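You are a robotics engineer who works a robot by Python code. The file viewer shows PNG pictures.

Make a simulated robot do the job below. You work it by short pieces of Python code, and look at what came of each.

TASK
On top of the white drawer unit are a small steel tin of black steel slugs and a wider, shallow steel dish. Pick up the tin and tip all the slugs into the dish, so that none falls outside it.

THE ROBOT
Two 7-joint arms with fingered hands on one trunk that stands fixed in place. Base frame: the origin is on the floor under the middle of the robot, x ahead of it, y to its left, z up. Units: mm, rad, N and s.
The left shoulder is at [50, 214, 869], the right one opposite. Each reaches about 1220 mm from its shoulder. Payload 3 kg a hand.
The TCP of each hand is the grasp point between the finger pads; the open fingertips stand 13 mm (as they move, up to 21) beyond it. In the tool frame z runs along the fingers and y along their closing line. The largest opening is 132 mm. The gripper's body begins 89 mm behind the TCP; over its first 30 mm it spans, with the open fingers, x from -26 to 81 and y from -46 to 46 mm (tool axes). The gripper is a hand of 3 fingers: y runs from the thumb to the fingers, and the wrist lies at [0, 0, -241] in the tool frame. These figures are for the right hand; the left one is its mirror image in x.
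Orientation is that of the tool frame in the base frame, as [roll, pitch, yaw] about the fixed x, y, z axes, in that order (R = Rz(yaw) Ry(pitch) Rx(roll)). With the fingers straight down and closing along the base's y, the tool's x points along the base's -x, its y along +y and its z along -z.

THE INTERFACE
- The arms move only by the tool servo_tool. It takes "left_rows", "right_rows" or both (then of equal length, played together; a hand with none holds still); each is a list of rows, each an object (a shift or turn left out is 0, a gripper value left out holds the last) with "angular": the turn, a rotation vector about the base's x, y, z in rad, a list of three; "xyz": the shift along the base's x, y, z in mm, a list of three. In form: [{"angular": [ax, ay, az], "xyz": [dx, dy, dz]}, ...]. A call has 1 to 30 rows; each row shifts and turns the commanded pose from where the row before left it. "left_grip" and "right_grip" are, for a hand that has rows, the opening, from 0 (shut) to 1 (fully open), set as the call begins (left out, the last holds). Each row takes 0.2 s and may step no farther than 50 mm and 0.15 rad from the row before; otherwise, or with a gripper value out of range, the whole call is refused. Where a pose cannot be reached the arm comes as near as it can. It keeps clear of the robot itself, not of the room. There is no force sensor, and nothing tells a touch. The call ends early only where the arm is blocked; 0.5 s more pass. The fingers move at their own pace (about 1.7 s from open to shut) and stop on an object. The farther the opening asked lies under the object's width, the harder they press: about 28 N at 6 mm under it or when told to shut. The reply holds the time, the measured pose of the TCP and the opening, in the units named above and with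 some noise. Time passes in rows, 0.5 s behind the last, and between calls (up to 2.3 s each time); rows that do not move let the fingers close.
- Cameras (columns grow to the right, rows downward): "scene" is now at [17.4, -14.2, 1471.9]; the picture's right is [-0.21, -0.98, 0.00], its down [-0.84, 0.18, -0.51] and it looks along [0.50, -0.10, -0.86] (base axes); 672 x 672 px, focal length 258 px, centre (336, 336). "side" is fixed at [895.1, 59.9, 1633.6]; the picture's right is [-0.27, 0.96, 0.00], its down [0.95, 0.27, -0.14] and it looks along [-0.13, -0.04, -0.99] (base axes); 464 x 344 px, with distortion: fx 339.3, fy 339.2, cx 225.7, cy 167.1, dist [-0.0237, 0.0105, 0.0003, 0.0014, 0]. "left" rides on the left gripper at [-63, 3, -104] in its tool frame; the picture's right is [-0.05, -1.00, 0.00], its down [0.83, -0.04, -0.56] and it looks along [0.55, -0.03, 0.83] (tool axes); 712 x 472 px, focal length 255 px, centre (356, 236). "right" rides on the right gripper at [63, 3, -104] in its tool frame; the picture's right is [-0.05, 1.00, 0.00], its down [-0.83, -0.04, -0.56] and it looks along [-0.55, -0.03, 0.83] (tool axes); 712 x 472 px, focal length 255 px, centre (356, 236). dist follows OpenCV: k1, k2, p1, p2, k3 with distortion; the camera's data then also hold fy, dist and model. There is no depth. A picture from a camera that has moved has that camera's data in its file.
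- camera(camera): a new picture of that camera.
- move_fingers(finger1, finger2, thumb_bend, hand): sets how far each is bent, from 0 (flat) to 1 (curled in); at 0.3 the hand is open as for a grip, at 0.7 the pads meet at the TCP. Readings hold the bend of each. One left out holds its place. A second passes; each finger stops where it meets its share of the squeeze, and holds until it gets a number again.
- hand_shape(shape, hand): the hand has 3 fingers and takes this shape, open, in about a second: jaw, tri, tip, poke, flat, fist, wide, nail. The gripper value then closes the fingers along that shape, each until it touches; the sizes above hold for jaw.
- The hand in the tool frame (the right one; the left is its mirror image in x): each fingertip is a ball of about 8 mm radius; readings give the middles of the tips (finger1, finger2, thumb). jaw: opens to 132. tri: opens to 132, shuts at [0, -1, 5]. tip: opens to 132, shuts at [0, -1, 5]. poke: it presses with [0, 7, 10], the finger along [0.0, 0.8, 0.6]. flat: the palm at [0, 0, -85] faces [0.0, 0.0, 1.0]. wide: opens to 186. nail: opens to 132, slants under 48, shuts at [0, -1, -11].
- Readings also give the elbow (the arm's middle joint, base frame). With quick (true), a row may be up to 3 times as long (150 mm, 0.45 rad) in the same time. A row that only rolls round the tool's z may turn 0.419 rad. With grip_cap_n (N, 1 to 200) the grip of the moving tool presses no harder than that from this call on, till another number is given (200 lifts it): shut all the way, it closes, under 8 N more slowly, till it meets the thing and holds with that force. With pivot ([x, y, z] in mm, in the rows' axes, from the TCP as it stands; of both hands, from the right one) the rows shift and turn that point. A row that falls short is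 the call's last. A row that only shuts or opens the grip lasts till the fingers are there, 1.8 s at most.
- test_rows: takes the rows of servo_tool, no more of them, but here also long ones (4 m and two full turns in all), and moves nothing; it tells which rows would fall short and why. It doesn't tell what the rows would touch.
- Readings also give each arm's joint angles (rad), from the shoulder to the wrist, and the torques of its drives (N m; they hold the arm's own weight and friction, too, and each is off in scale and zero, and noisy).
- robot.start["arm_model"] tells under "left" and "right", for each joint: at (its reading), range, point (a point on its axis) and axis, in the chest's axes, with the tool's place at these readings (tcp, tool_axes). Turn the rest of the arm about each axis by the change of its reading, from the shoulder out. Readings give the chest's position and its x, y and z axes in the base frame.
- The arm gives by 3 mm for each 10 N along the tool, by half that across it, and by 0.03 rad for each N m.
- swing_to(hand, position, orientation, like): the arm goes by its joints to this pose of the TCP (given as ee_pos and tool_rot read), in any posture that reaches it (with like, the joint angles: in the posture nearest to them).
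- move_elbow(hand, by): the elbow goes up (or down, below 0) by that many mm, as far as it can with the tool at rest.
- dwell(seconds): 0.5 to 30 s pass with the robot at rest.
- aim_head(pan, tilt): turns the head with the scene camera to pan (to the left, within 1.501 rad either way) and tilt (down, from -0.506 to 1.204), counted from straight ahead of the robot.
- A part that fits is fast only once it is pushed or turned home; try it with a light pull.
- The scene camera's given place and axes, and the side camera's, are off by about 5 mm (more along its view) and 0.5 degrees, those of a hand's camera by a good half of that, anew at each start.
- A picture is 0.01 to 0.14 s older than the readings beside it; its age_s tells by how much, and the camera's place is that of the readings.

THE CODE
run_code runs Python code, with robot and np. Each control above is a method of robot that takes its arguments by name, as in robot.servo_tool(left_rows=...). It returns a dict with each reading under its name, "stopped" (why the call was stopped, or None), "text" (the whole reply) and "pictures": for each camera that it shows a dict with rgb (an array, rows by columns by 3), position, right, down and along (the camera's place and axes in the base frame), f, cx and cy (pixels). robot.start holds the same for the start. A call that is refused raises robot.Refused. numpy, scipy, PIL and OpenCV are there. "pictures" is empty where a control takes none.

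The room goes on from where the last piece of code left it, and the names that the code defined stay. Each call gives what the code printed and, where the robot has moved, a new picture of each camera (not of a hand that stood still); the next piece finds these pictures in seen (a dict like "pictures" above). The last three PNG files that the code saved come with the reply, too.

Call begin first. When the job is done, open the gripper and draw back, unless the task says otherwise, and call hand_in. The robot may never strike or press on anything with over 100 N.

Request:
begin()

```text
The code runs in /workdir/runs/start0.
t: 0.0
left_ee_pos: [741.5, 390.8, 943.5]
left_tool_rot: [-3.141, 0.0, -3.049]
left_width: 132.1
left_shape: jaw
left_bend: [0.3, 0.3, 0.3]
left_fingertips: [[-11.9, 74.0, 4.6], [11.5, 73.9, 4.5], [0.2, -74.6, 3.9]]
left_joint angles: [0.22, 0.319, 0.021, 0.15, -0.024, 0.527, 1.407]
left_joint torques: [1.46, -19.04, 1.41, -2.28, 0.21, -0.08, -0.1]
left_elbow: [503.1, 328.9, 1285.9]
right_ee_pos: [645.1, -185.5, 910.2]
right_tool_rot: [3.14, 0.001, -3.051]
right_width: 132.1
right_shape: jaw
right_bend: [0.3, 0.3, 0.3]
right_fingertips: [[11.5, 74.1, 4.7], [-12.2, 73.9, 4.7], [0.7, -75.8, 4.4]]
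right_joint angles: [-0.126, 0.206, 0.073, 0.347, -0.131, 0.379, -1.564]
right_joint torques: [1.0, -22.74, 0.27, -3.34, 0.04, -0.03, 0.09]
right_elbow: [437.4, -205.8, 1337.7]
chest position: [0.2, -0.3, 953.0]
chest axes: [[1.0, 0.0, 0.0], [0.0, 1.0, 0.0], [0.0, 0.0, 1.0]]
head pan, tilt: [-0.208, 1.04]
at 0 s; pictures: scene, right, left, side
```

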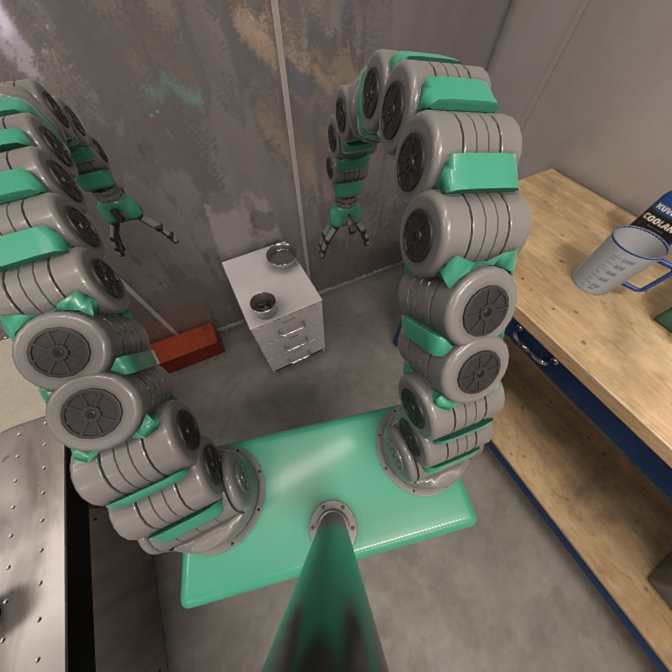

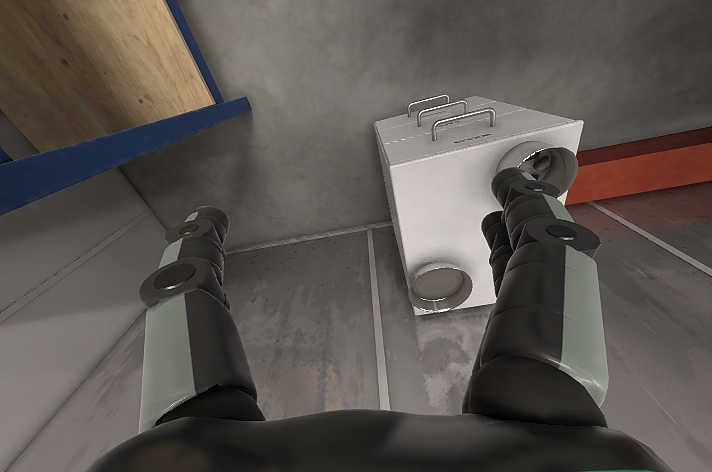

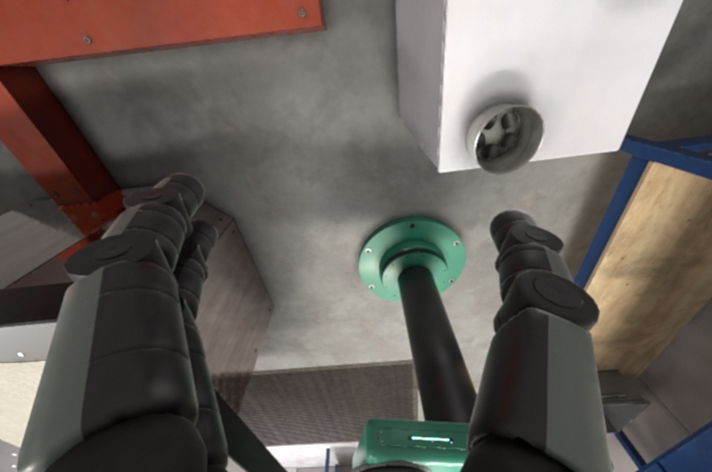

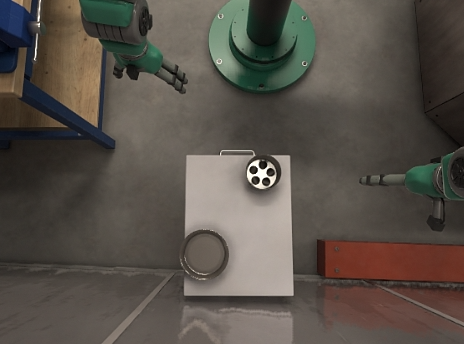

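```python
from PIL import Image
import cv2, json
S=robot.start
print(S.keys())
for k,p in S['pictures'].items():
    print(k,{a:b for a,b in p.items() if a!='rgb'})
print(S['arm_model'])
def crop(p,x0,y0,x1,y1,s,name):
    im=Image.fromarray(p['rgb'][y0:y1,x0:x1]).resize(((x1-x0)*s,(y1-y0)*s),Image.BICUBIC); im.save(name)
P=S['pictures']
crop(P['side'],160,130,320,310,6,'a.png')
crop(P['scene'],210,230,340,380,7,'b.png')
crop(P['left'],420,60,580,210,6,'c.png')
```

```text
dict_keys(['stopped', 'text', 't', 'left_ee_pos', 'left_tool_rot', 'left_width', 'left_shape', 'left_bend', 'left_fingertips', 'left_joint angles', 'left_joint torques', 'left_elbow', 'right_ee_pos', 'right_tool_rot', 'right_width', 'right_shape', 'right_bend', 'right_fingertips', 'right_joint angles', 'right_joint torques', 'right_elbow', 'chest position', 'chest axes', 'head pan, tilt', 'pictures', 'arm_model'])
scene {'position': array([  17.4,  -14.2, 1471.9]), 'right': array([-0.2059, -0.9786,  0.    ]), 'down': array([-0.8441,  0.1776, -0.5059]), 'along': array([ 0.4951, -0.1042, -0.8626]), 'f': 258.2, 'cx': 336.0, 'cy': 336.0, 'age_s': 0.122}
right {'position': array([ 582.1, -187.3, 1013.6]), 'right': array([-0.0385,  0.9992, -0.    ]), 'down': array([0.8315, 0.0321, 0.5545]), 'along': array([ 0.5541,  0.0214, -0.8322]), 'f': 254.9, 'cx': 356.0, 'cy': 236.0, 'age_s': 0.13}
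left {'position': array([ 805.2,  400. , 1047.7]), 'right': array([ 1.414e-01, -9.900e-01, -5.000e-04]), 'down': array([-0.823 , -0.1177,  0.5557]), 'along': array([-0.5502, -0.0782, -0.8314]), 'f': 254.9, 'cx': 356.0, 'cy': 236.0, 'age_s': 0.107}
side {'position': array([ 895.1,   59.9, 1633.6]), 'right': array([-0.2685,  0.9633,  0.    ]), 'down': array([ 0.954 ,  0.2659, -0.1389]), 'along': array([-0.1338, -0.0373, -0.9903]), 'f': 339.3, 'cx': 225.7, 'cy': 167.1, 'fy': 339.2, 'dist': array([-0.0237,  0.0105,  0.0003,  0.0014,  0.    ]), 'model': 'radial', 'age_s': 0.108}
{'left': {'at': [0.22009, 0.31974, 0.02077, 0.14992, -0.02391, 0.52744, 1.40743], 'range': [[-2.46091, 2.46091], [-0.41888, 0.64577], [-0.62832, 0.62832], [-0.29671, 0.64577], [-2.86234, 2.86234], [-0.68068, 0.68068], [-3.00197, 3.00197]], 'point': [[50.0, 213.8, -85.0], [117.4, 228.8, 132.7], [238.1, 257.4, 219.7], [505.3, 329.6, 332.2], [578.6, 348.7, 333.0], [742.6, 391.3, 230.9], [742.6, 391.3, 170.9]], 'axis': [[0.0, 0.0, 1.0], [-0.6547, 2.9277, 0.0], [-1.1206, -0.2506, 1.6375], [-1.0054, 3.8704, -0.0957], [-0.9678, -0.2517, -0.0111], [-0.755, 2.9034, 0.0], [0.0003, 0.0001, 1.0]], 'slides': [False, False, False, False, False, False, False], 'tcp': [742.5, 391.3, -10.5], 'tool_axes': [[-0.9959, -0.0909, 0.0003], [-0.0909, 0.9959, -0.0001], [-0.0003, -0.0001, -1.0]]}, 'right': {'at': [-0.12601, 0.20543, 0.07295, 0.34697, -0.13142, 0.37856, -1.56469], 'range': [[-2.46091, 2.46091], [-0.41888, 0.64577], [-0.62832, 0.62832], [-0.29671, 0.64577], [-2.86234, 2.86234], [-0.68068, 0.68068], [-3.00197, 3.00197]], 'point': [[50.0, -213.7, -85.0], [95.4, -208.0, 143.6], [182.8, -202.5, 267.1], [438.5, -205.8, 383.0], [506.9, -199.1, 351.0], [645.6, -185.7, 197.9], [645.6, -185.7, 137.9]], 'axis': [[0.0, 0.0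, -1.0], [-0.3772, 2.9762, 0.0], [1.6189, 0.2052, -1.1563], [-0.1639, 3.9683, 0.4747], [0.9025, 0.0877, -0.4217], [-0.2904, 2.9859, -0.0004], [0.0, -0.0001, -1.0]], 'slides': [False, False, False, False, False, False, False], 'tcp': [645.6, -185.7, -43.4], 'tool_axes': [[-0.9959, -0.0907, 0.0], [-0.0907, 0.9959, -0.0001], [0.0, -0.0001, -1.0]]}}
at 0 s; pictures: a.png, b.png, c.png
```

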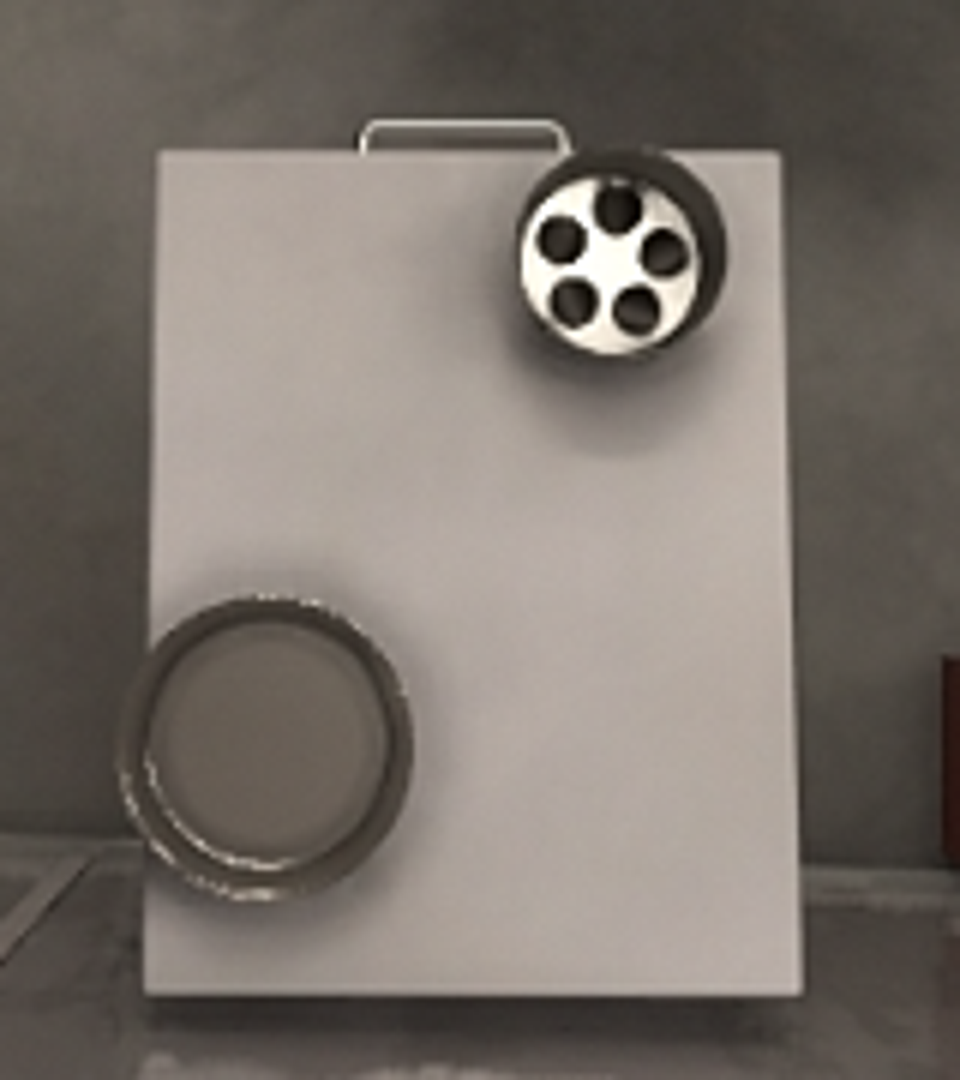

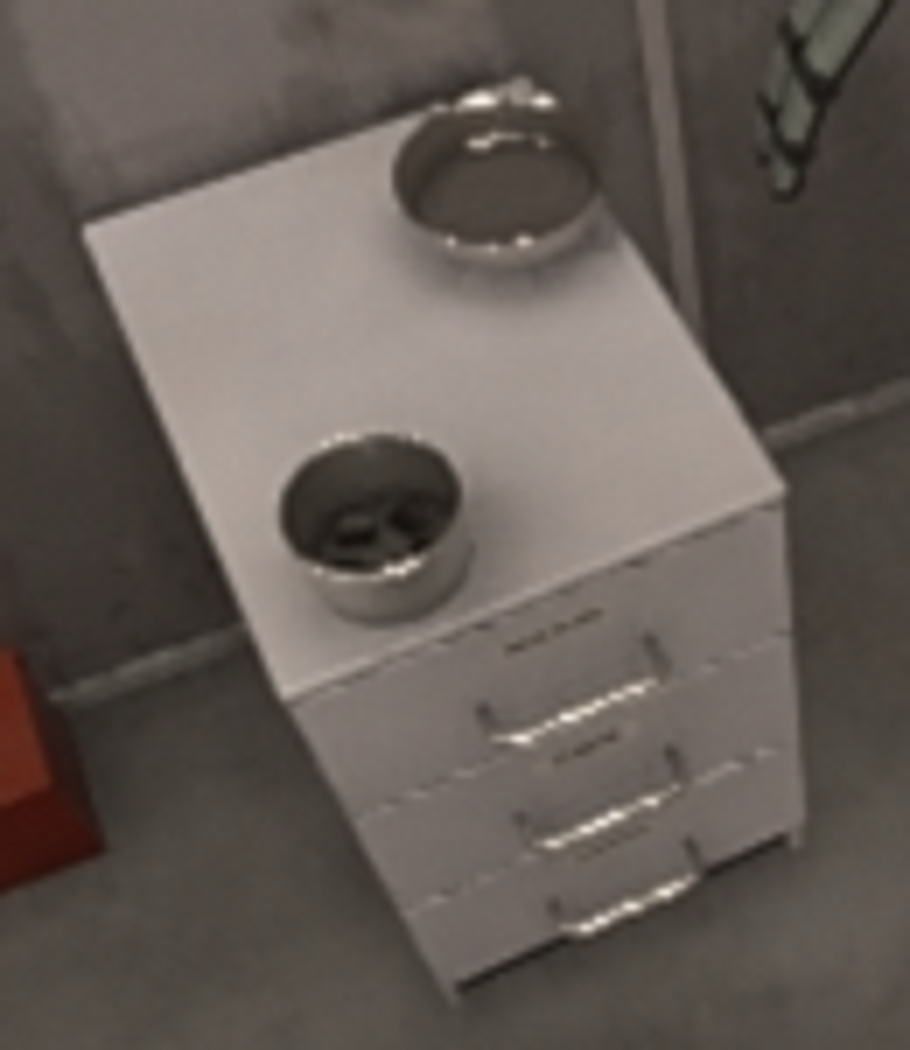

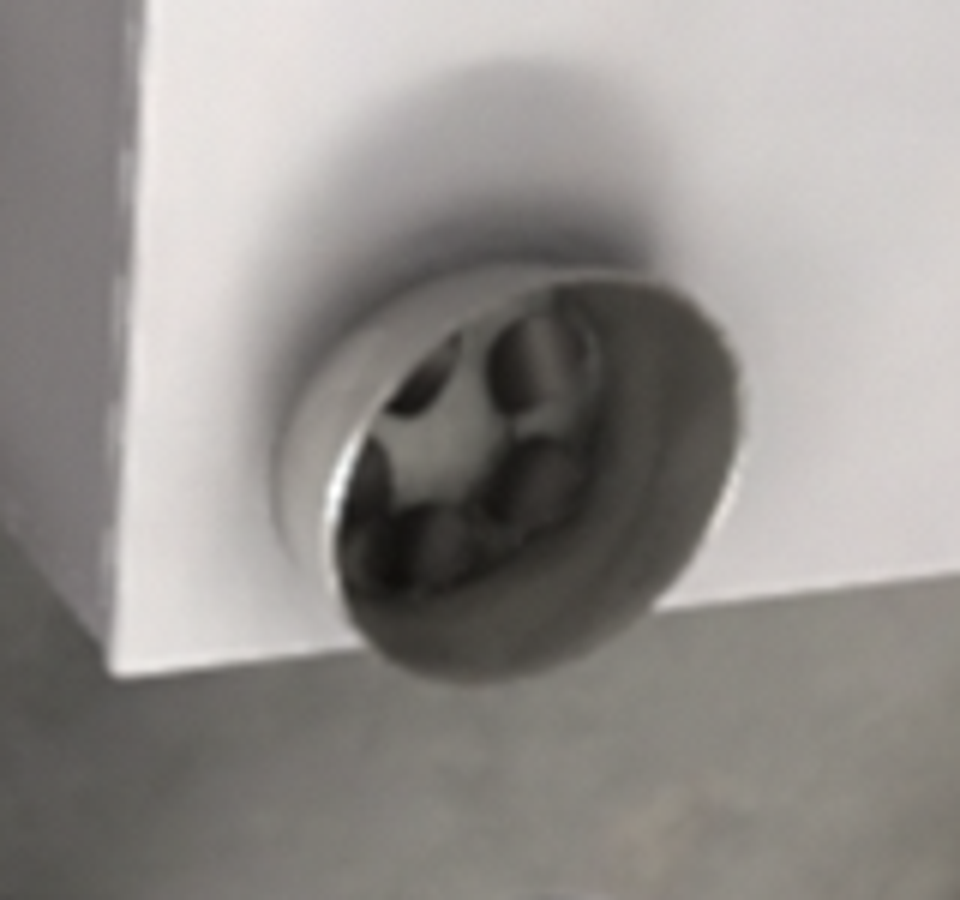

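```python
def ray(p,u,v):
    if 'dist' in p:
        K=np.array([[p['f'],0,p['cx']],[0,p['fy'],p['cy']],[0,0,1]])
        x,y=cv2.undistortPoints(np.array([[[u,v]]],float),K,np.array(p['dist']))[0,0]
    else:
        x=(u-p['cx'])/p['f'];y=(v-p['cy'])/p['f']
    d=x*p['right']+y*p['down']+p['along']
    return np.array(p['position'],float),d/np.linalg.norm(d)
def proj(p,X):
    X=np.atleast_2d(X)-p['position']
    z=X@p['along'];x=X@p['right']/z;y=X@p['down']/z
    if 'dist' in p:
        k1,k2,p1,p2,k3=p['dist'];r2=x*x+y*y
        f=1+k1*r2+k2*r2**2+k3*r2**3
        x,y=x*f+2*p1*x*y+p2*(r2+2*x*x), y*f+p1*(r2+2*y*y)+2*p2*x*y
    return np.c_[x*p['f']+p['cx'],y*p.get('fy',p['f'])+p['cy']]
def tri(obs):
    A=np.zeros((3,3));b=np.zeros(3)
    for p,u,v in obs:
        o,d=ray(p,u,v);M=np.eye(3)-np.outer(d,d);A+=M;b+=M@o
    X=np.linalg.solve(A,b)
    return X.round(1),[ (proj(p,X)[0]-[u,v]).round(1) for p,u,v in obs]
def onz(p,u,v,z):
    o,d=ray(p,u,v);return o+d*(z-o[2])/d[2]
sd=lambda a,b:(P['side'],160+a/6,130+b/6)
sc=lambda a,b:(P['scene'],210+a/7,230+b/7)
lf=lambda a,b:(P['left'],420+a/6,60+b/6)
print('near-left',tri([sd(780,152),sc(285,700),lf(112,678),(P['right'],583,121)]))
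print('near-right',tri([sd(160,152),sc(786,492),(P['left'],620,151),(P['right'],390,166)]))
print('far-left',tri([sd(803,995),sc(83,230)]))
print('far-right',tri([sd(145,995),(P['right'],415,315)]))
print('tin top',tri([sd(622,252),sc(371,505),lf(537,478)]))
print('dish top',tri([sd(265,747),sc(497,175),(P['right'],441,286)]))
crop(P['right'],380,100,600,330,5,'a.png')
```

```text
near-left (array([650. , 211.2, 542.3]), [array([ 0.5, -1.1]), array([2.3, 0.4]), array([-1.7, -1.1]), array([3. , 3.3])])
near-right (array([ 741. , -112.9,  550.1]), [array([ 0.5, -1.3]), array([ 2.1, -0.2]), array([-4. , -0.1]), array([2.6, 4.3])])
far-left (array([1076.9,  335.5,  547.7]), [array([2.4, 0.4]), array([ 1.6, -0.1])])
far-right (array([1172.2,    3.8,  529.2]), [array([ 0.6, -0.1]), array([-0.6,  0.2])])
tin top (array([739.2, 140.3, 611.2]), [array([ 1.3, -0.1]), array([ 1.6, -1. ]), array([-2.8,  0.6])])
dish top (array([1027. ,   37.5,  573.8]), [array([2.9, 0.2]), array([2.4, 1.9]), array([0.7, 5. ])])
at 0 s; pictures: a.png
```

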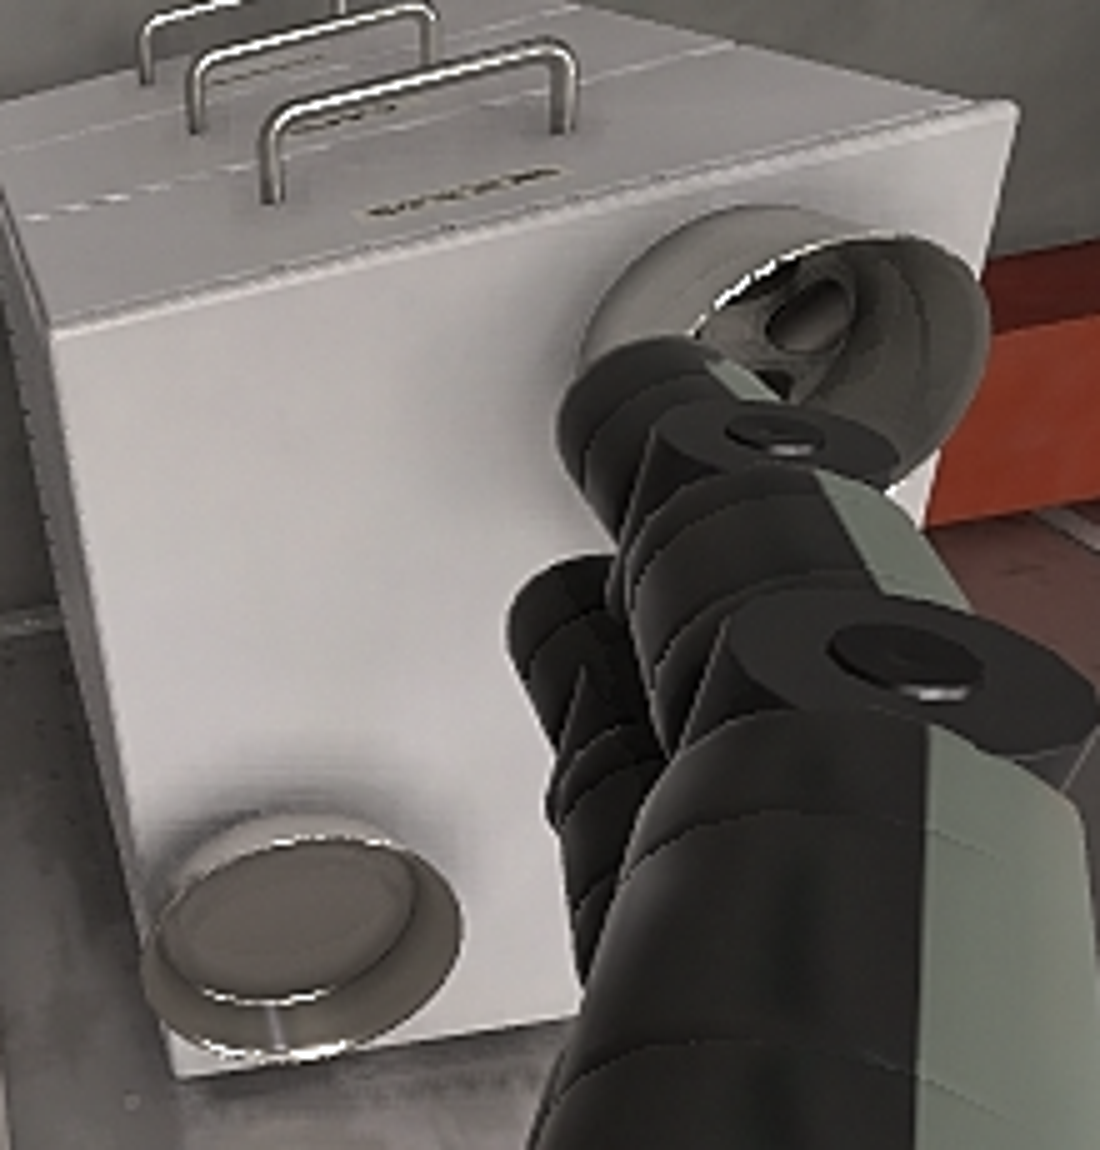

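```python
from scipy.spatial.transform import Rotation as Rot, Slerp
last=dict(S)
def pose(h,r=None):
    r=r or last
    return np.array(r[h+'_ee_pos'],float),Rot.from_euler('xyz',r[h+'_tool_rot'])
def mkrows(p0,R0,p1,R1,step=25,astep=0.08,ease=True):
    dp=np.array(p1,float)-p0; w=(R1*R0.inv()).as_rotvec()
    n=int(max(1,np.ceil(max(np.linalg.norm(dp)/step,np.linalg.norm(w)/astep))))
    if ease and n>=3:
        ws=np.array([0.33,0.67]+[1]*(n-2)+[0.67,0.33])
    else: ws=np.ones(n)
    ws=ws/ws.sum()
    return [{'xyz':(dp*k).tolist(),'angular':(w*k).tolist()} for k in ws]
def play(h,rows,**kw):
    global last
    for i in range(0,len(rows),30):
        r=robot.servo_tool(**{h+'_rows':rows[i:i+30]},**kw); last=r
        if r['stopped']:
            print('STOPPED',r['stopped']);break
    return r
def show(h,r=None):
    r=r or last
    print('t',r['t'],h,r[h+'_ee_pos'],r[h+'_tool_rot'],'w',r[h+'_width'],'\n q',r[h+'_joint angles'],'\n tq',r[h+'_joint torques'],'elbow',r[h+'_elbow'])
def goto(h,p,R=None,step=25,astep=0.08,**kw):
    p0,R0=pose(h)
    r=play(h,mkrows(p0,R0,p,R0 if R is None else R,step,astep),**kw); show(h); return r
views=[]
def snap(c):
    r=robot.camera(camera=c); p=r['pictures'][c]; p['name']=c; 
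    if c in('left','right'): p['tool']=(np.array(r[c+'_ee_pos']),Rot.from_euler('xyz',r[c+'_tool_rot'])) if c+'_ee_pos' in r else pose(c)
    views.append(p); return p
p0,R0=pose('left')
print(robot.test_rows(left_rows=[{'xyz':[40,-250,-170]}])['text'])
r=goto('left',[780,140,780])
print(r['text'])
v=snap('left')
```

```text
every row is in reach
left fingertips at the last pose, as now bent (base frame): [[788.0, 216.0, 768.0], [764.0, 214.0, 768.0], [789.0, 67.0, 769.0]]
t 3.4 left [780.0, 140.3, 780.4] [3.14, -0.002, -3.049] w 132.1 
 q [0.014, 0.386, -0.084, 0.176, 0.07, 0.426, 1.78] 
 tq [1.37, -19.24, 3.95, -3.08, 0.26, 0.29, -0.1] elbow [560.6, 169.5, 1184.5]
t: 3.4
left_ee_pos: [780.0, 140.3, 780.4]
left_tool_rot: [3.14, -0.002, -3.049]
left_width: 132.1
left_shape: jaw
left_bend: [0.3, 0.3, 0.3]
left_fingertips: [[-11.9, 74.0, 4.6], [11.5, 73.9, 4.5], [0.2, -74.6, 3.9]]
left_joint angles: [0.014, 0.386, -0.084, 0.176, 0.07, 0.426, 1.78]
left_joint torques: [1.37, -19.24, 3.95, -3.08, 0.26, 0.29, -0.1]
left_elbow: [560.6, 169.5, 1184.5]
right_ee_pos: [645.1, -185.5, 910.3]
right_tool_rot: [3.14, 0.001, -3.051]
right_width: 132.1
right_shape: jaw
right_bend: [0.3, 0.3, 0.3]
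right_fingertips: [[11.5, 74.1, 4.7], [-12.2, 73.9, 4.7], [0.7, -75.8, 4.4]]
right_joint angles: [-0.126, 0.206, 0.073, 0.347, -0.131, 0.379, -1.564]
right_joint torques: [1.0, -22.42, 0.18, -2.47, 0.04, 0.09, 0.16]
right_elbow: [437.4, -205.8, 1337.7]
left joints allow a turn about the tool's z of: [4.887, -1.222]
chest position: [0.2, -0.3, 953.0]
chest axes: [[1.0, 0.0, 0.0], [0.0, 1.0, 0.0], [0.0, 0.0, 1.0]]
head pan, tilt: [-0.208, 1.04]
at 3 s; pictures: scene, left, side
```

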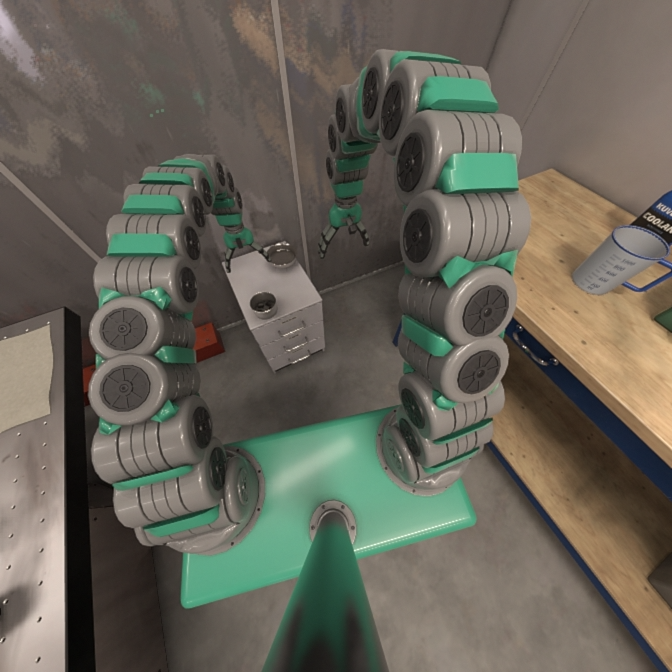

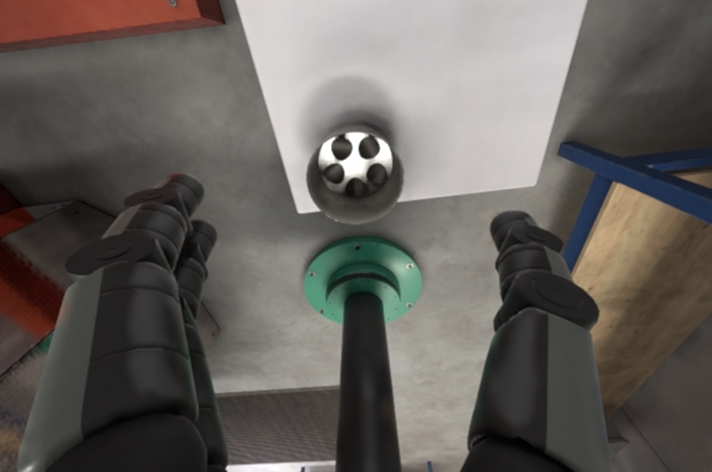

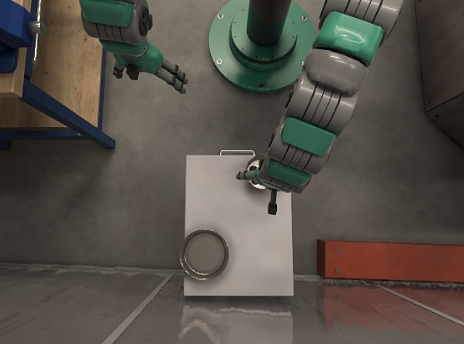

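```python
def ori(psi,e,roll=0):
    psi,e=np.radians([psi,e])
    z=np.array([np.cos(e)*np.cos(psi),np.cos(e)*np.sin(psi),-np.sin(e)]);y=np.array([-np.sin(psi),np.cos(psi),0])
    return Rot.from_matrix(np.c_[np.cross(y,z),y,z])*Rot.from_rotvec([0,0,np.radians(roll)])
def test(h,poses):
    p,R=pose(h);rows=[]
    for q,Q in poses:
        rows.append({'xyz':(np.array(q,float)-p).tolist(),'angular':(Q*R.inv()).as_rotvec().tolist()});p=np.array(q,float);R=Q
    try:
        t=robot.test_rows(**{h+'_rows':rows})['text']
    except robot.Refused as ex: t='REFUSED '+str(ex)
    return t
print(test('left',[([1020,40,740],ori(-10,50))]))
print(test('left',[([1020,40,740],ori(-10,50)),([850,100,740],ori(-20,30)),([700,170,680],ori(-40,20)),([739,140,580],ori(-40,20))]))
r=goto('left',[1010,45,750],ori(-10,50))
v=snap('left')
print({k:x for k,x in v.items() if k!='rgb'})
```

```text
every row is in reach
left fingertips at the last pose, as now bent (base frame): [[1047.0, 111.0, 743.0], [1029.0, 114.0, 728.0], [1011.0, -34.0, 736.0]]
every row is in reach
left fingertips at the last pose, as now bent (base frame): [[795.0, 191.0, 589.0], [789.0, 196.0, 566.0], [695.0, 80.0, 578.0]]
t 6.5 left [1011.7, 43.9, 748.0] [-3.138, 0.695, 2.97] w 132.1 
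 q [0.031, 0.529, -0.141, 0.038, -0.079, 0.237, 1.689] 
 tq [1.83, -16.94, 2.39, -10.28, 0.14, 1.72, -0.07] elbow [597.0, 137.8, 1031.7]
{'position': array([993.3,  50.5, 869.5]), 'right': array([-0.1332, -0.9904,  0.0372]), 'down': array([-0.9861,  0.1286, -0.1052]), 'along': array([ 0.0994, -0.0507, -0.9937]), 'f': 254.9, 'cx': 356.0, 'cy': 236.0, 'age_s': 0.118, 'name': 'left', 'tool': (array([1011.7,   43.9,  748. ]), Rotation.from_matrix(array([[-0.75677412,  0.17301762,  0.63036326],
                            [ 0.13114657,  0.98491486, -0.11288616],
                            [-0.64038544, -0.00275934, -0.76804875]])))}
at 6 s; pictures: scene, left, side
```

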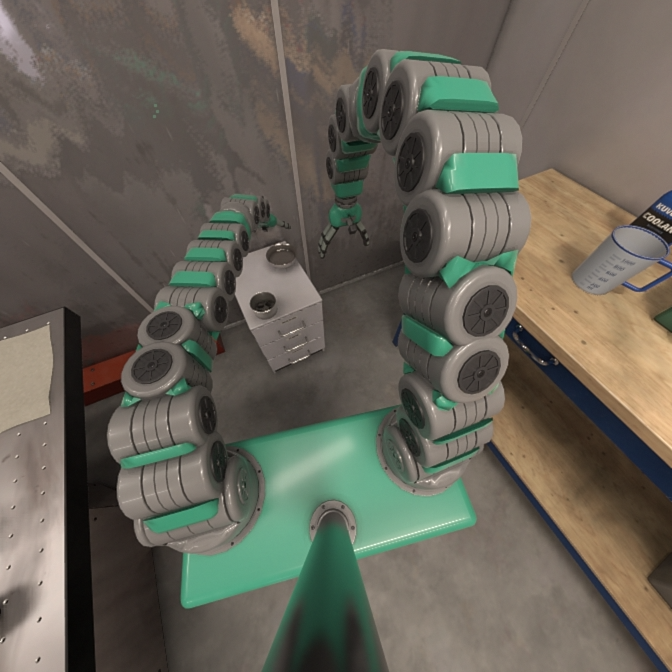

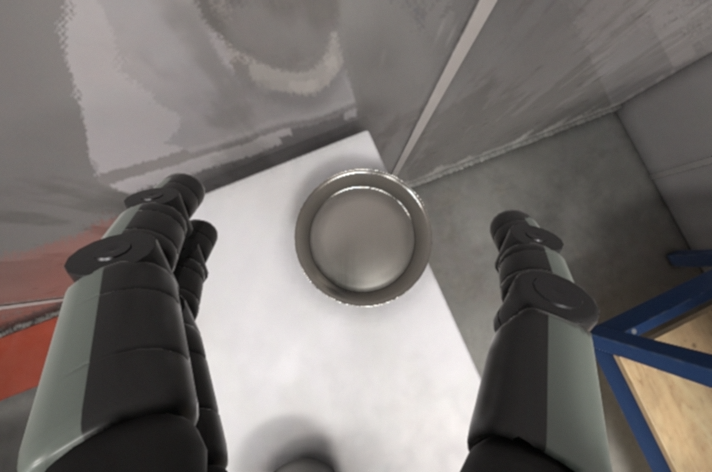

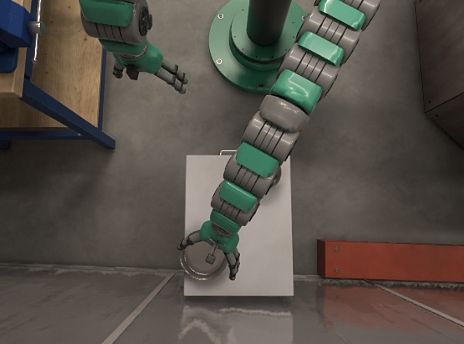

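```python
v=snap('left')
r=goto('left',[930,90,690],ori(-25,25)); v=snap('left'); Image.fromarray(v['rgb']).resize((1424,944),Image.BICUBIC).save('a.png')
r=goto('left',[730,150,720],ori(-35,45)); v=snap('left'); Image.fromarray(v['rgb']).resize((1424,944),Image.BICUBIC).save('b.png')
r=goto('left',[640,215,650],ori(-38,20)); v=snap('left'); Image.fromarray(v['rgb']).resize((1424,944),Image.BICUBIC).save('c.png')
print(len(views))
```

```text
t 8.9 left [931.3, 90.7, 692.0] [3.126, 1.132, 2.693] w 132.1 
 q [0.92, 0.576, -0.616, 0.14, -0.291, -0.056, 1.665] 
 tq [2.22, -11.02, -1.91, -1.96, 0.21, -0.69, -0.03] elbow [506.1, 282.1, 951.0]
t 11.7 left [727.1, 149.2, 717.3] [-3.139, 0.793, 2.529] w 132.1 
 q [0.424, 0.279, -0.492, 0.478, -0.682, -0.316, 2.349] 
 tq [1.86, -14.57, 8.56, 0.23, 0.94, -0.63, -0.07] elbow [463.5, 181.1, 1130.8]
t 13.7 left [641.0, 215.8, 650.9] [-3.135, 1.219, 2.49] w 132.1 
 q [0.738, 0.398, -0.499, 0.532, -0.504, -0.555, 1.693] 
 tq [1.12, -13.39, 5.36, 0.88, 0.49, -0.86, -0.07] elbow [449.7, 326.1, 996.6]
6
at 14 s; pictures: scene, left, side, a.png, b.png, c.png
```

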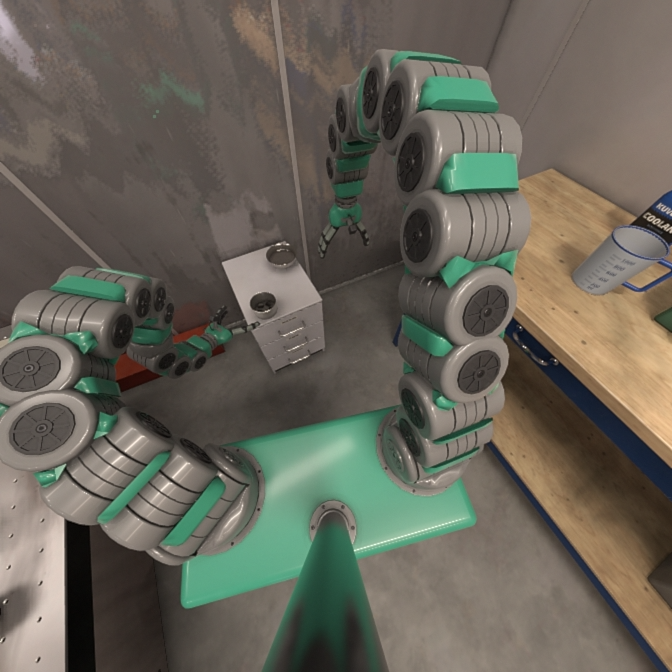

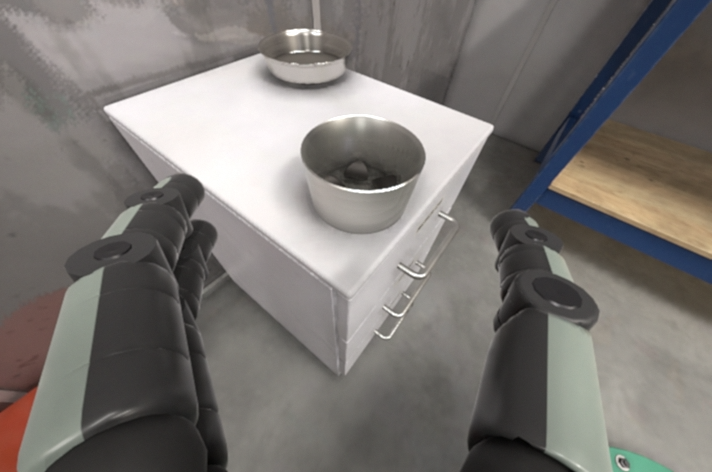

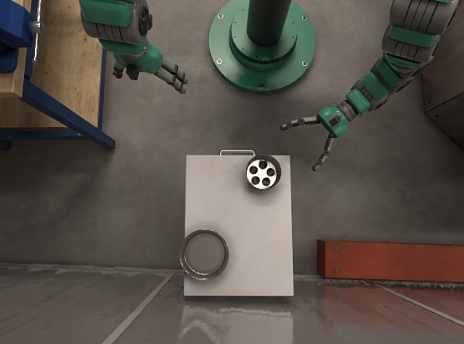

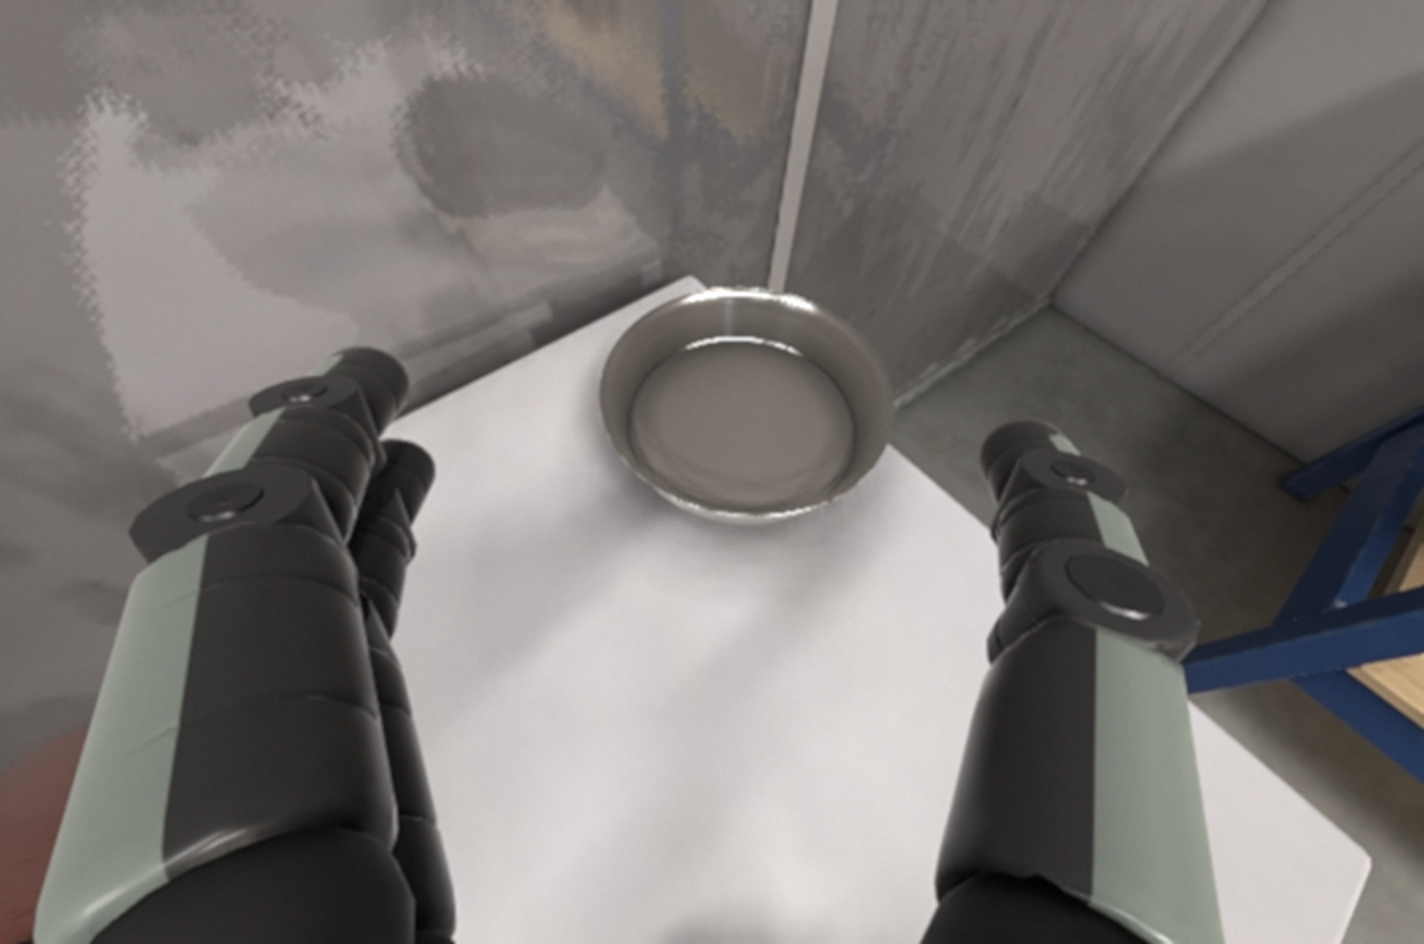

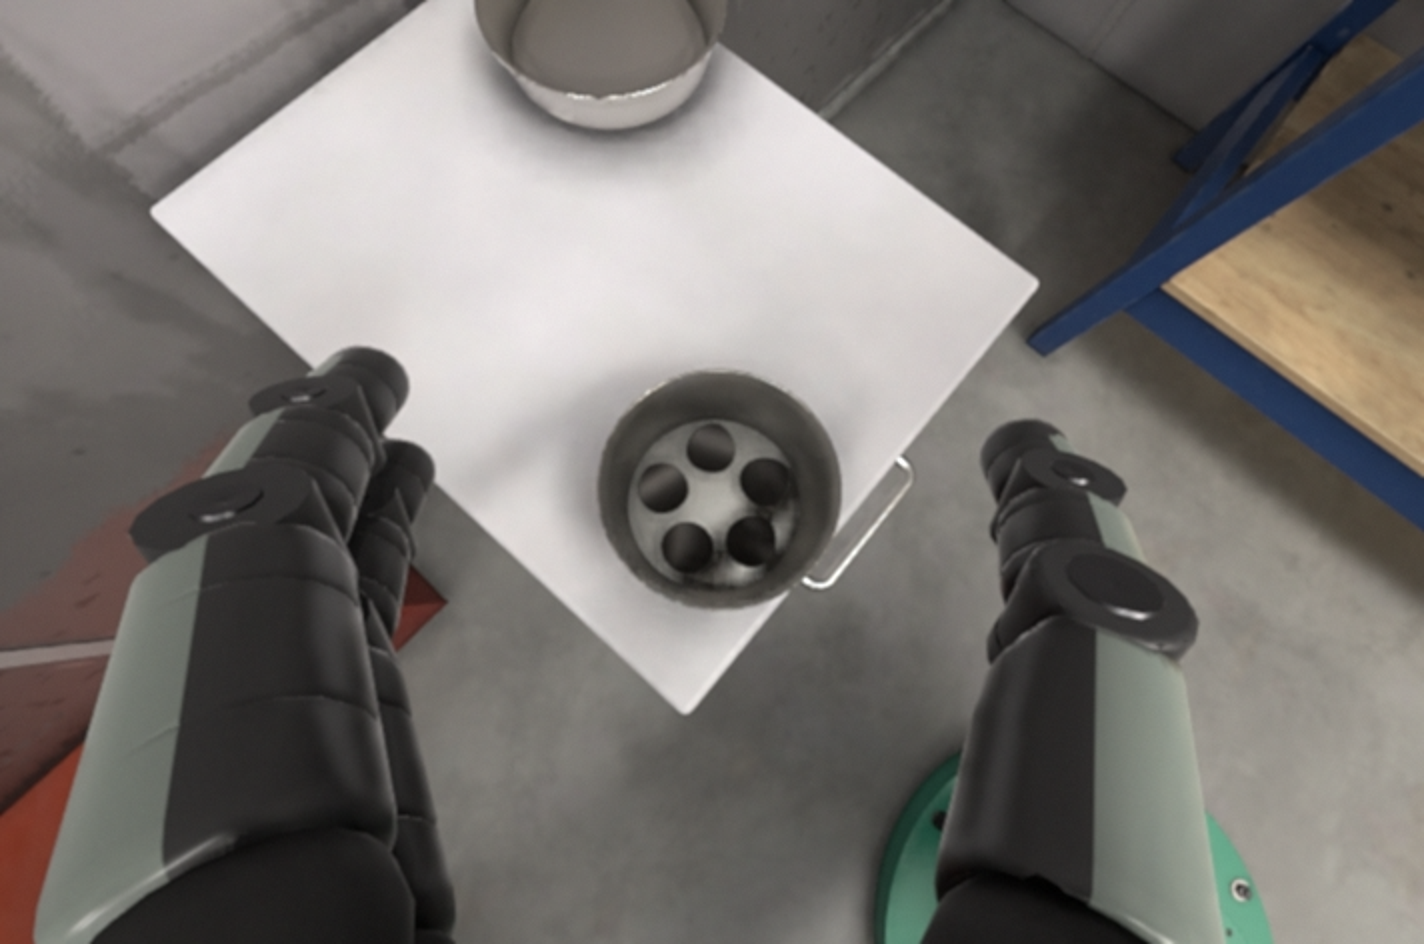

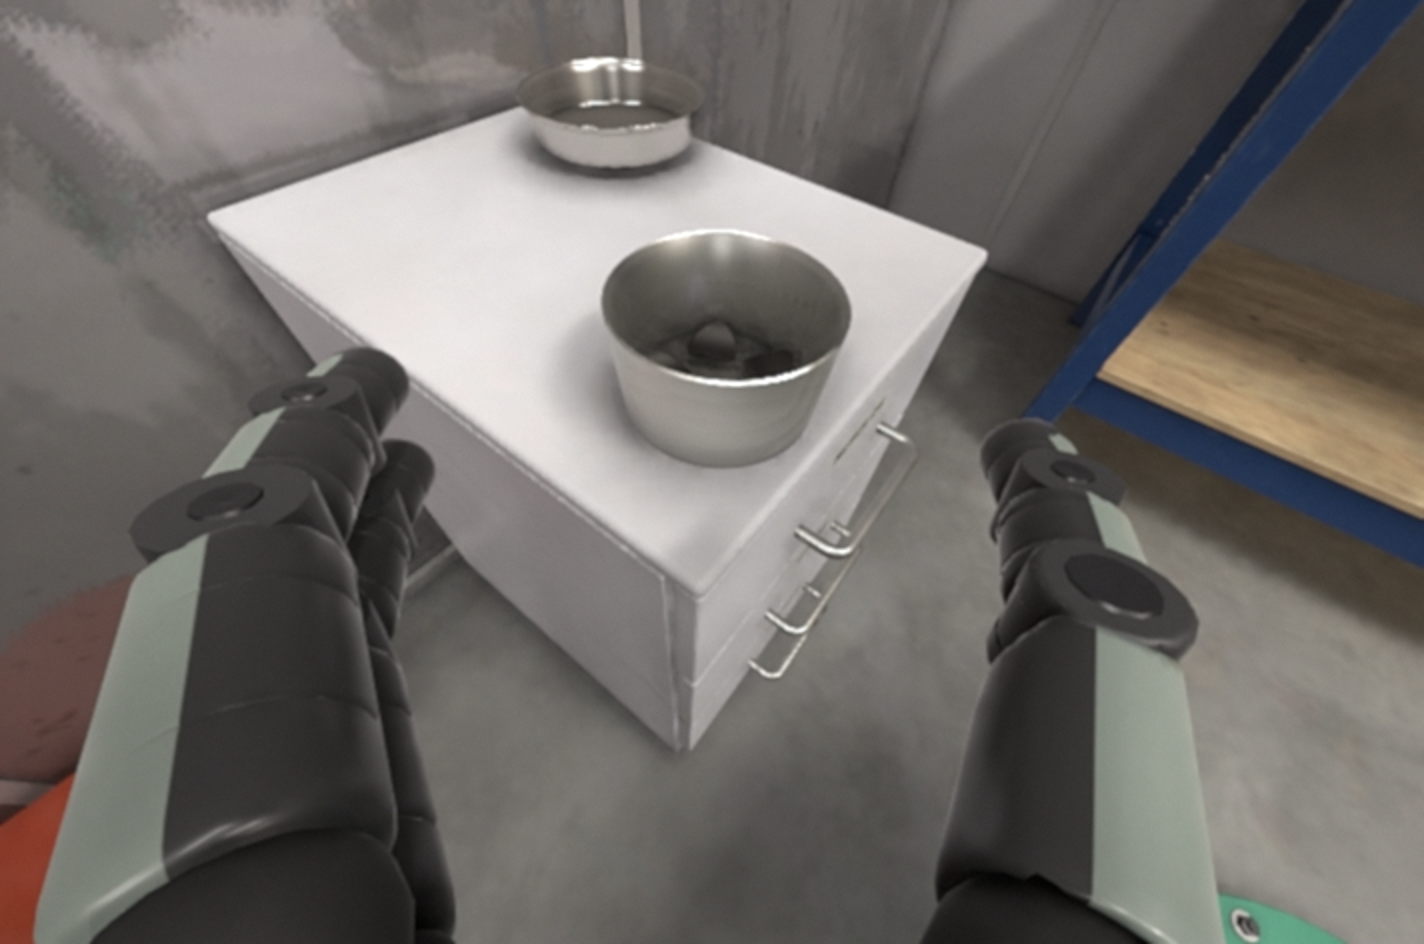

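```python
from scipy.optimize import least_squares
V=views+[P['left']]
h2=lambda L:[(a/2,b/2) for a,b in L]
corn={'fl':[(4,75,105.5),(5,103.5,108)],'nl':[(4,343,358),(5,348.5,297),(0,299,213.5),(6,438.7,173)],
'nr':[(4,520,141.5),(5,494,127),(3,686.5,430),(0,536,185.5),(6,620,151)],'fr':[(3,346.5,137.5),(2,367,130)]}
circ={'tinrim':{5:h2([(602,298),(720,230),(851,313),(727,385),(640,256),(810,257),(640,360),(820,361)]),
 4:h2([(598,488),(722,370),(842,490),(720,610),(636,404),(806,405),(634,574),(806,575)]),
 0:[(307,178),(403,178),(356,224),(356,131)],
 6:[(420+a/6,60+b/6) for a,b in [(328,510),(745,410),(480,685),(620,272),(390,392),(660,605)]]},
'tinbase':{5:h2([(725,466),(660,447),(790,445)]),6:[(420+a/6,60+b/6) for a,b in [(280,480),(330,355)]],0:[(356,124)]},
'dishrim':{3:h2([(600,395),(745,287),(893,402),(748,518),(650,488),(850,484)]),2:[(295,237),(432,238),(364,169),(364,306)],
 5:h2([(517,92),(610,59),(705,97),(610,129)]),4:h2([(474,5),(600,98),(727,10)])},
'dishbase':{4:h2([(608,129),(550,114),(668,112)]),5:h2([(612,168),(565,160),(665,159)])}}
def adj(p,c):
    Rm=np.c_[p['right'],p['down'],p['along']]; R2=Rm@Rot.from_rotvec(c[3:]).as_matrix()
    q=dict(p);q['position']=p['position']+Rm@c[:3];q['right'],q['down'],q['along']=R2.T;return q
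th=np.linspace(0,2*np.pi,720)
def circle(x,y,z,r): return np.c_[x+r*np.cos(th),y+r*np.sin(th),np.full_like(th,z)]
def cres(p,x,y,z,r,pts):
    out=[]
    for u,v in pts:
        X=onz(p,u,v,z);d=X[:2]-[x,y];n=np.linalg.norm(d);a=np.arctan2(d[1],d[0])
        Q=proj(p,[[x+r*np.cos(a+k),y+r*np.sin(a+k),z] for k in(0,0.01)]);t=Q[1]-Q[0];t/=np.linalg.norm(t)
        e=np.array([u,v])-Q[0];out.append(e[0]*t[1]-e[1]*t[0])
    return out
def unpack(x):
    c=x[:6];zt=x[6];C=dict(zip(['fl','nl','nr','fr'],x[7:15].reshape(4,2)))
    tx,ty,tz,tr,tb,dx,dy,dz,dr,db=x[15:25]
    return c,zt,C,{'tinrim':(tx,ty,tz,tr),'tinbase':(tx,ty,zt,tb),'dishrim':(dx,dy,dz,dr),'dishbase':(dx,dy,zt,db)}
def res(x):
    c,zt,C,K=unpack(x);W=[adj(p,c) for p in V];o=[]
    for k,L in corn.items():
        for i,u,v in L:o+=list(proj(W[i],[*C[k],zt])[0]-[u,v])
    for k,D in circ.items():
        for i,pts in D.items():o+=cres(W[i],*K[k],pts)
    return np.r_[o,c[:3]/3,c[3:]/0.005]
x0=np.r_[np.zeros(6),545,1077,335,650,211,741,-113,1172,4,739,140,611,52,48,1027,37,580,77,60]
s=least_squares(res,x0,loss='soft_l1',x_scale=np.r_[1,1,1,.003,.003,.003,np.ones(19)])
np.set_printoptions(suppress=True,precision=3,linewidth=160)
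cal,zt,C,K=unpack(s.x);print(cal,zt,C,{k:np.round(v,1) for k,v in K.items()});print(res(s.x).round(1))
def overlay(p,curves,box,s,name):
    x0,y0,x1,y1=box
    im=cv2.resize(np.ascontiguousarray(p['rgb'][y0:y1,x0:x1]),None,fx=s,fy=s,interpolation=cv2.INTER_CUBIC)
    for cu in curves:
        for u,v in proj(p,cu)[::(8 if len(cu)>100 else 1)]:
            cv2.circle(im,(int((u-x0)*s),int((v-y0)*s)),1 if len(cu)>100 else 3,(255,0,0),-1)
    Image.fromarray(im).save(name)
cv=[circle(*k) for k in K.values()]
overlay(adj(V[5],cal),cv,(240,10,460,250),5,'a.png')
overlay(adj(V[4],cal),cv,(220,0,440,320),4,'b.png')
overlay(adj(V[3],cal),cv,(280,120,470,280),5,'c.png')
```

```text
[-0.678 -1.086  4.421  0.    -0.005  0.002] 545.9983741013427 {'fl': array([1072.927,  327.311]), 'nl': array([649.025, 211.195]), 'nr': array([ 739.304, -115.216]), 'fr': array([1163.713,    1.688])} {'tinrim': array([733.9, 136.2, 606.1,  54.6]), 'tinbase': array([733.9, 136.2, 546. ,  48.3]), 'dishrim': array([1022.1,   29.4,  588.8,   74.9]), 'dishbase': array([1022.1,   29.4,  546. ,   51.5])}
[ 0.2  0.3 -0.2 -1.2 -0.7  0.4  0.9 -0.4 -1.3  0.1  0.8 -0.2  0.2 -0.4  0.5 -0.7 -0.1 -0.1 -0.8  0.6 -0.3 -0.7 -1.4 -0.5  0.8  0.5 -0.5 -1.3  0.2  0.1  2.6
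  0.2 -0.5  1.5 -0.1 -0.1 -0.6 -0.2  0.6 -0.6  0.  -0.1  0.4  0.7 -0.5  0.1 -1.1  1.1 -0.  -0.1  0.2 -0.2  0.3  0.4 -0.1  0.3  0.3 -1.9  0.9 -0.2 -0.2 -0.8
 -1.6  1.5  0.2 -0.2 -0.3 -0.2  0.3 -0.   0.5 -0.2  0.   0.6 -0.3  0.1 -3.9 -0.8  4.1  0.9  3.5 -0.2 -0.4  1.5  0.  -0.9  0.4]
at 14 s; pictures: a.png, b.png, c.png
```

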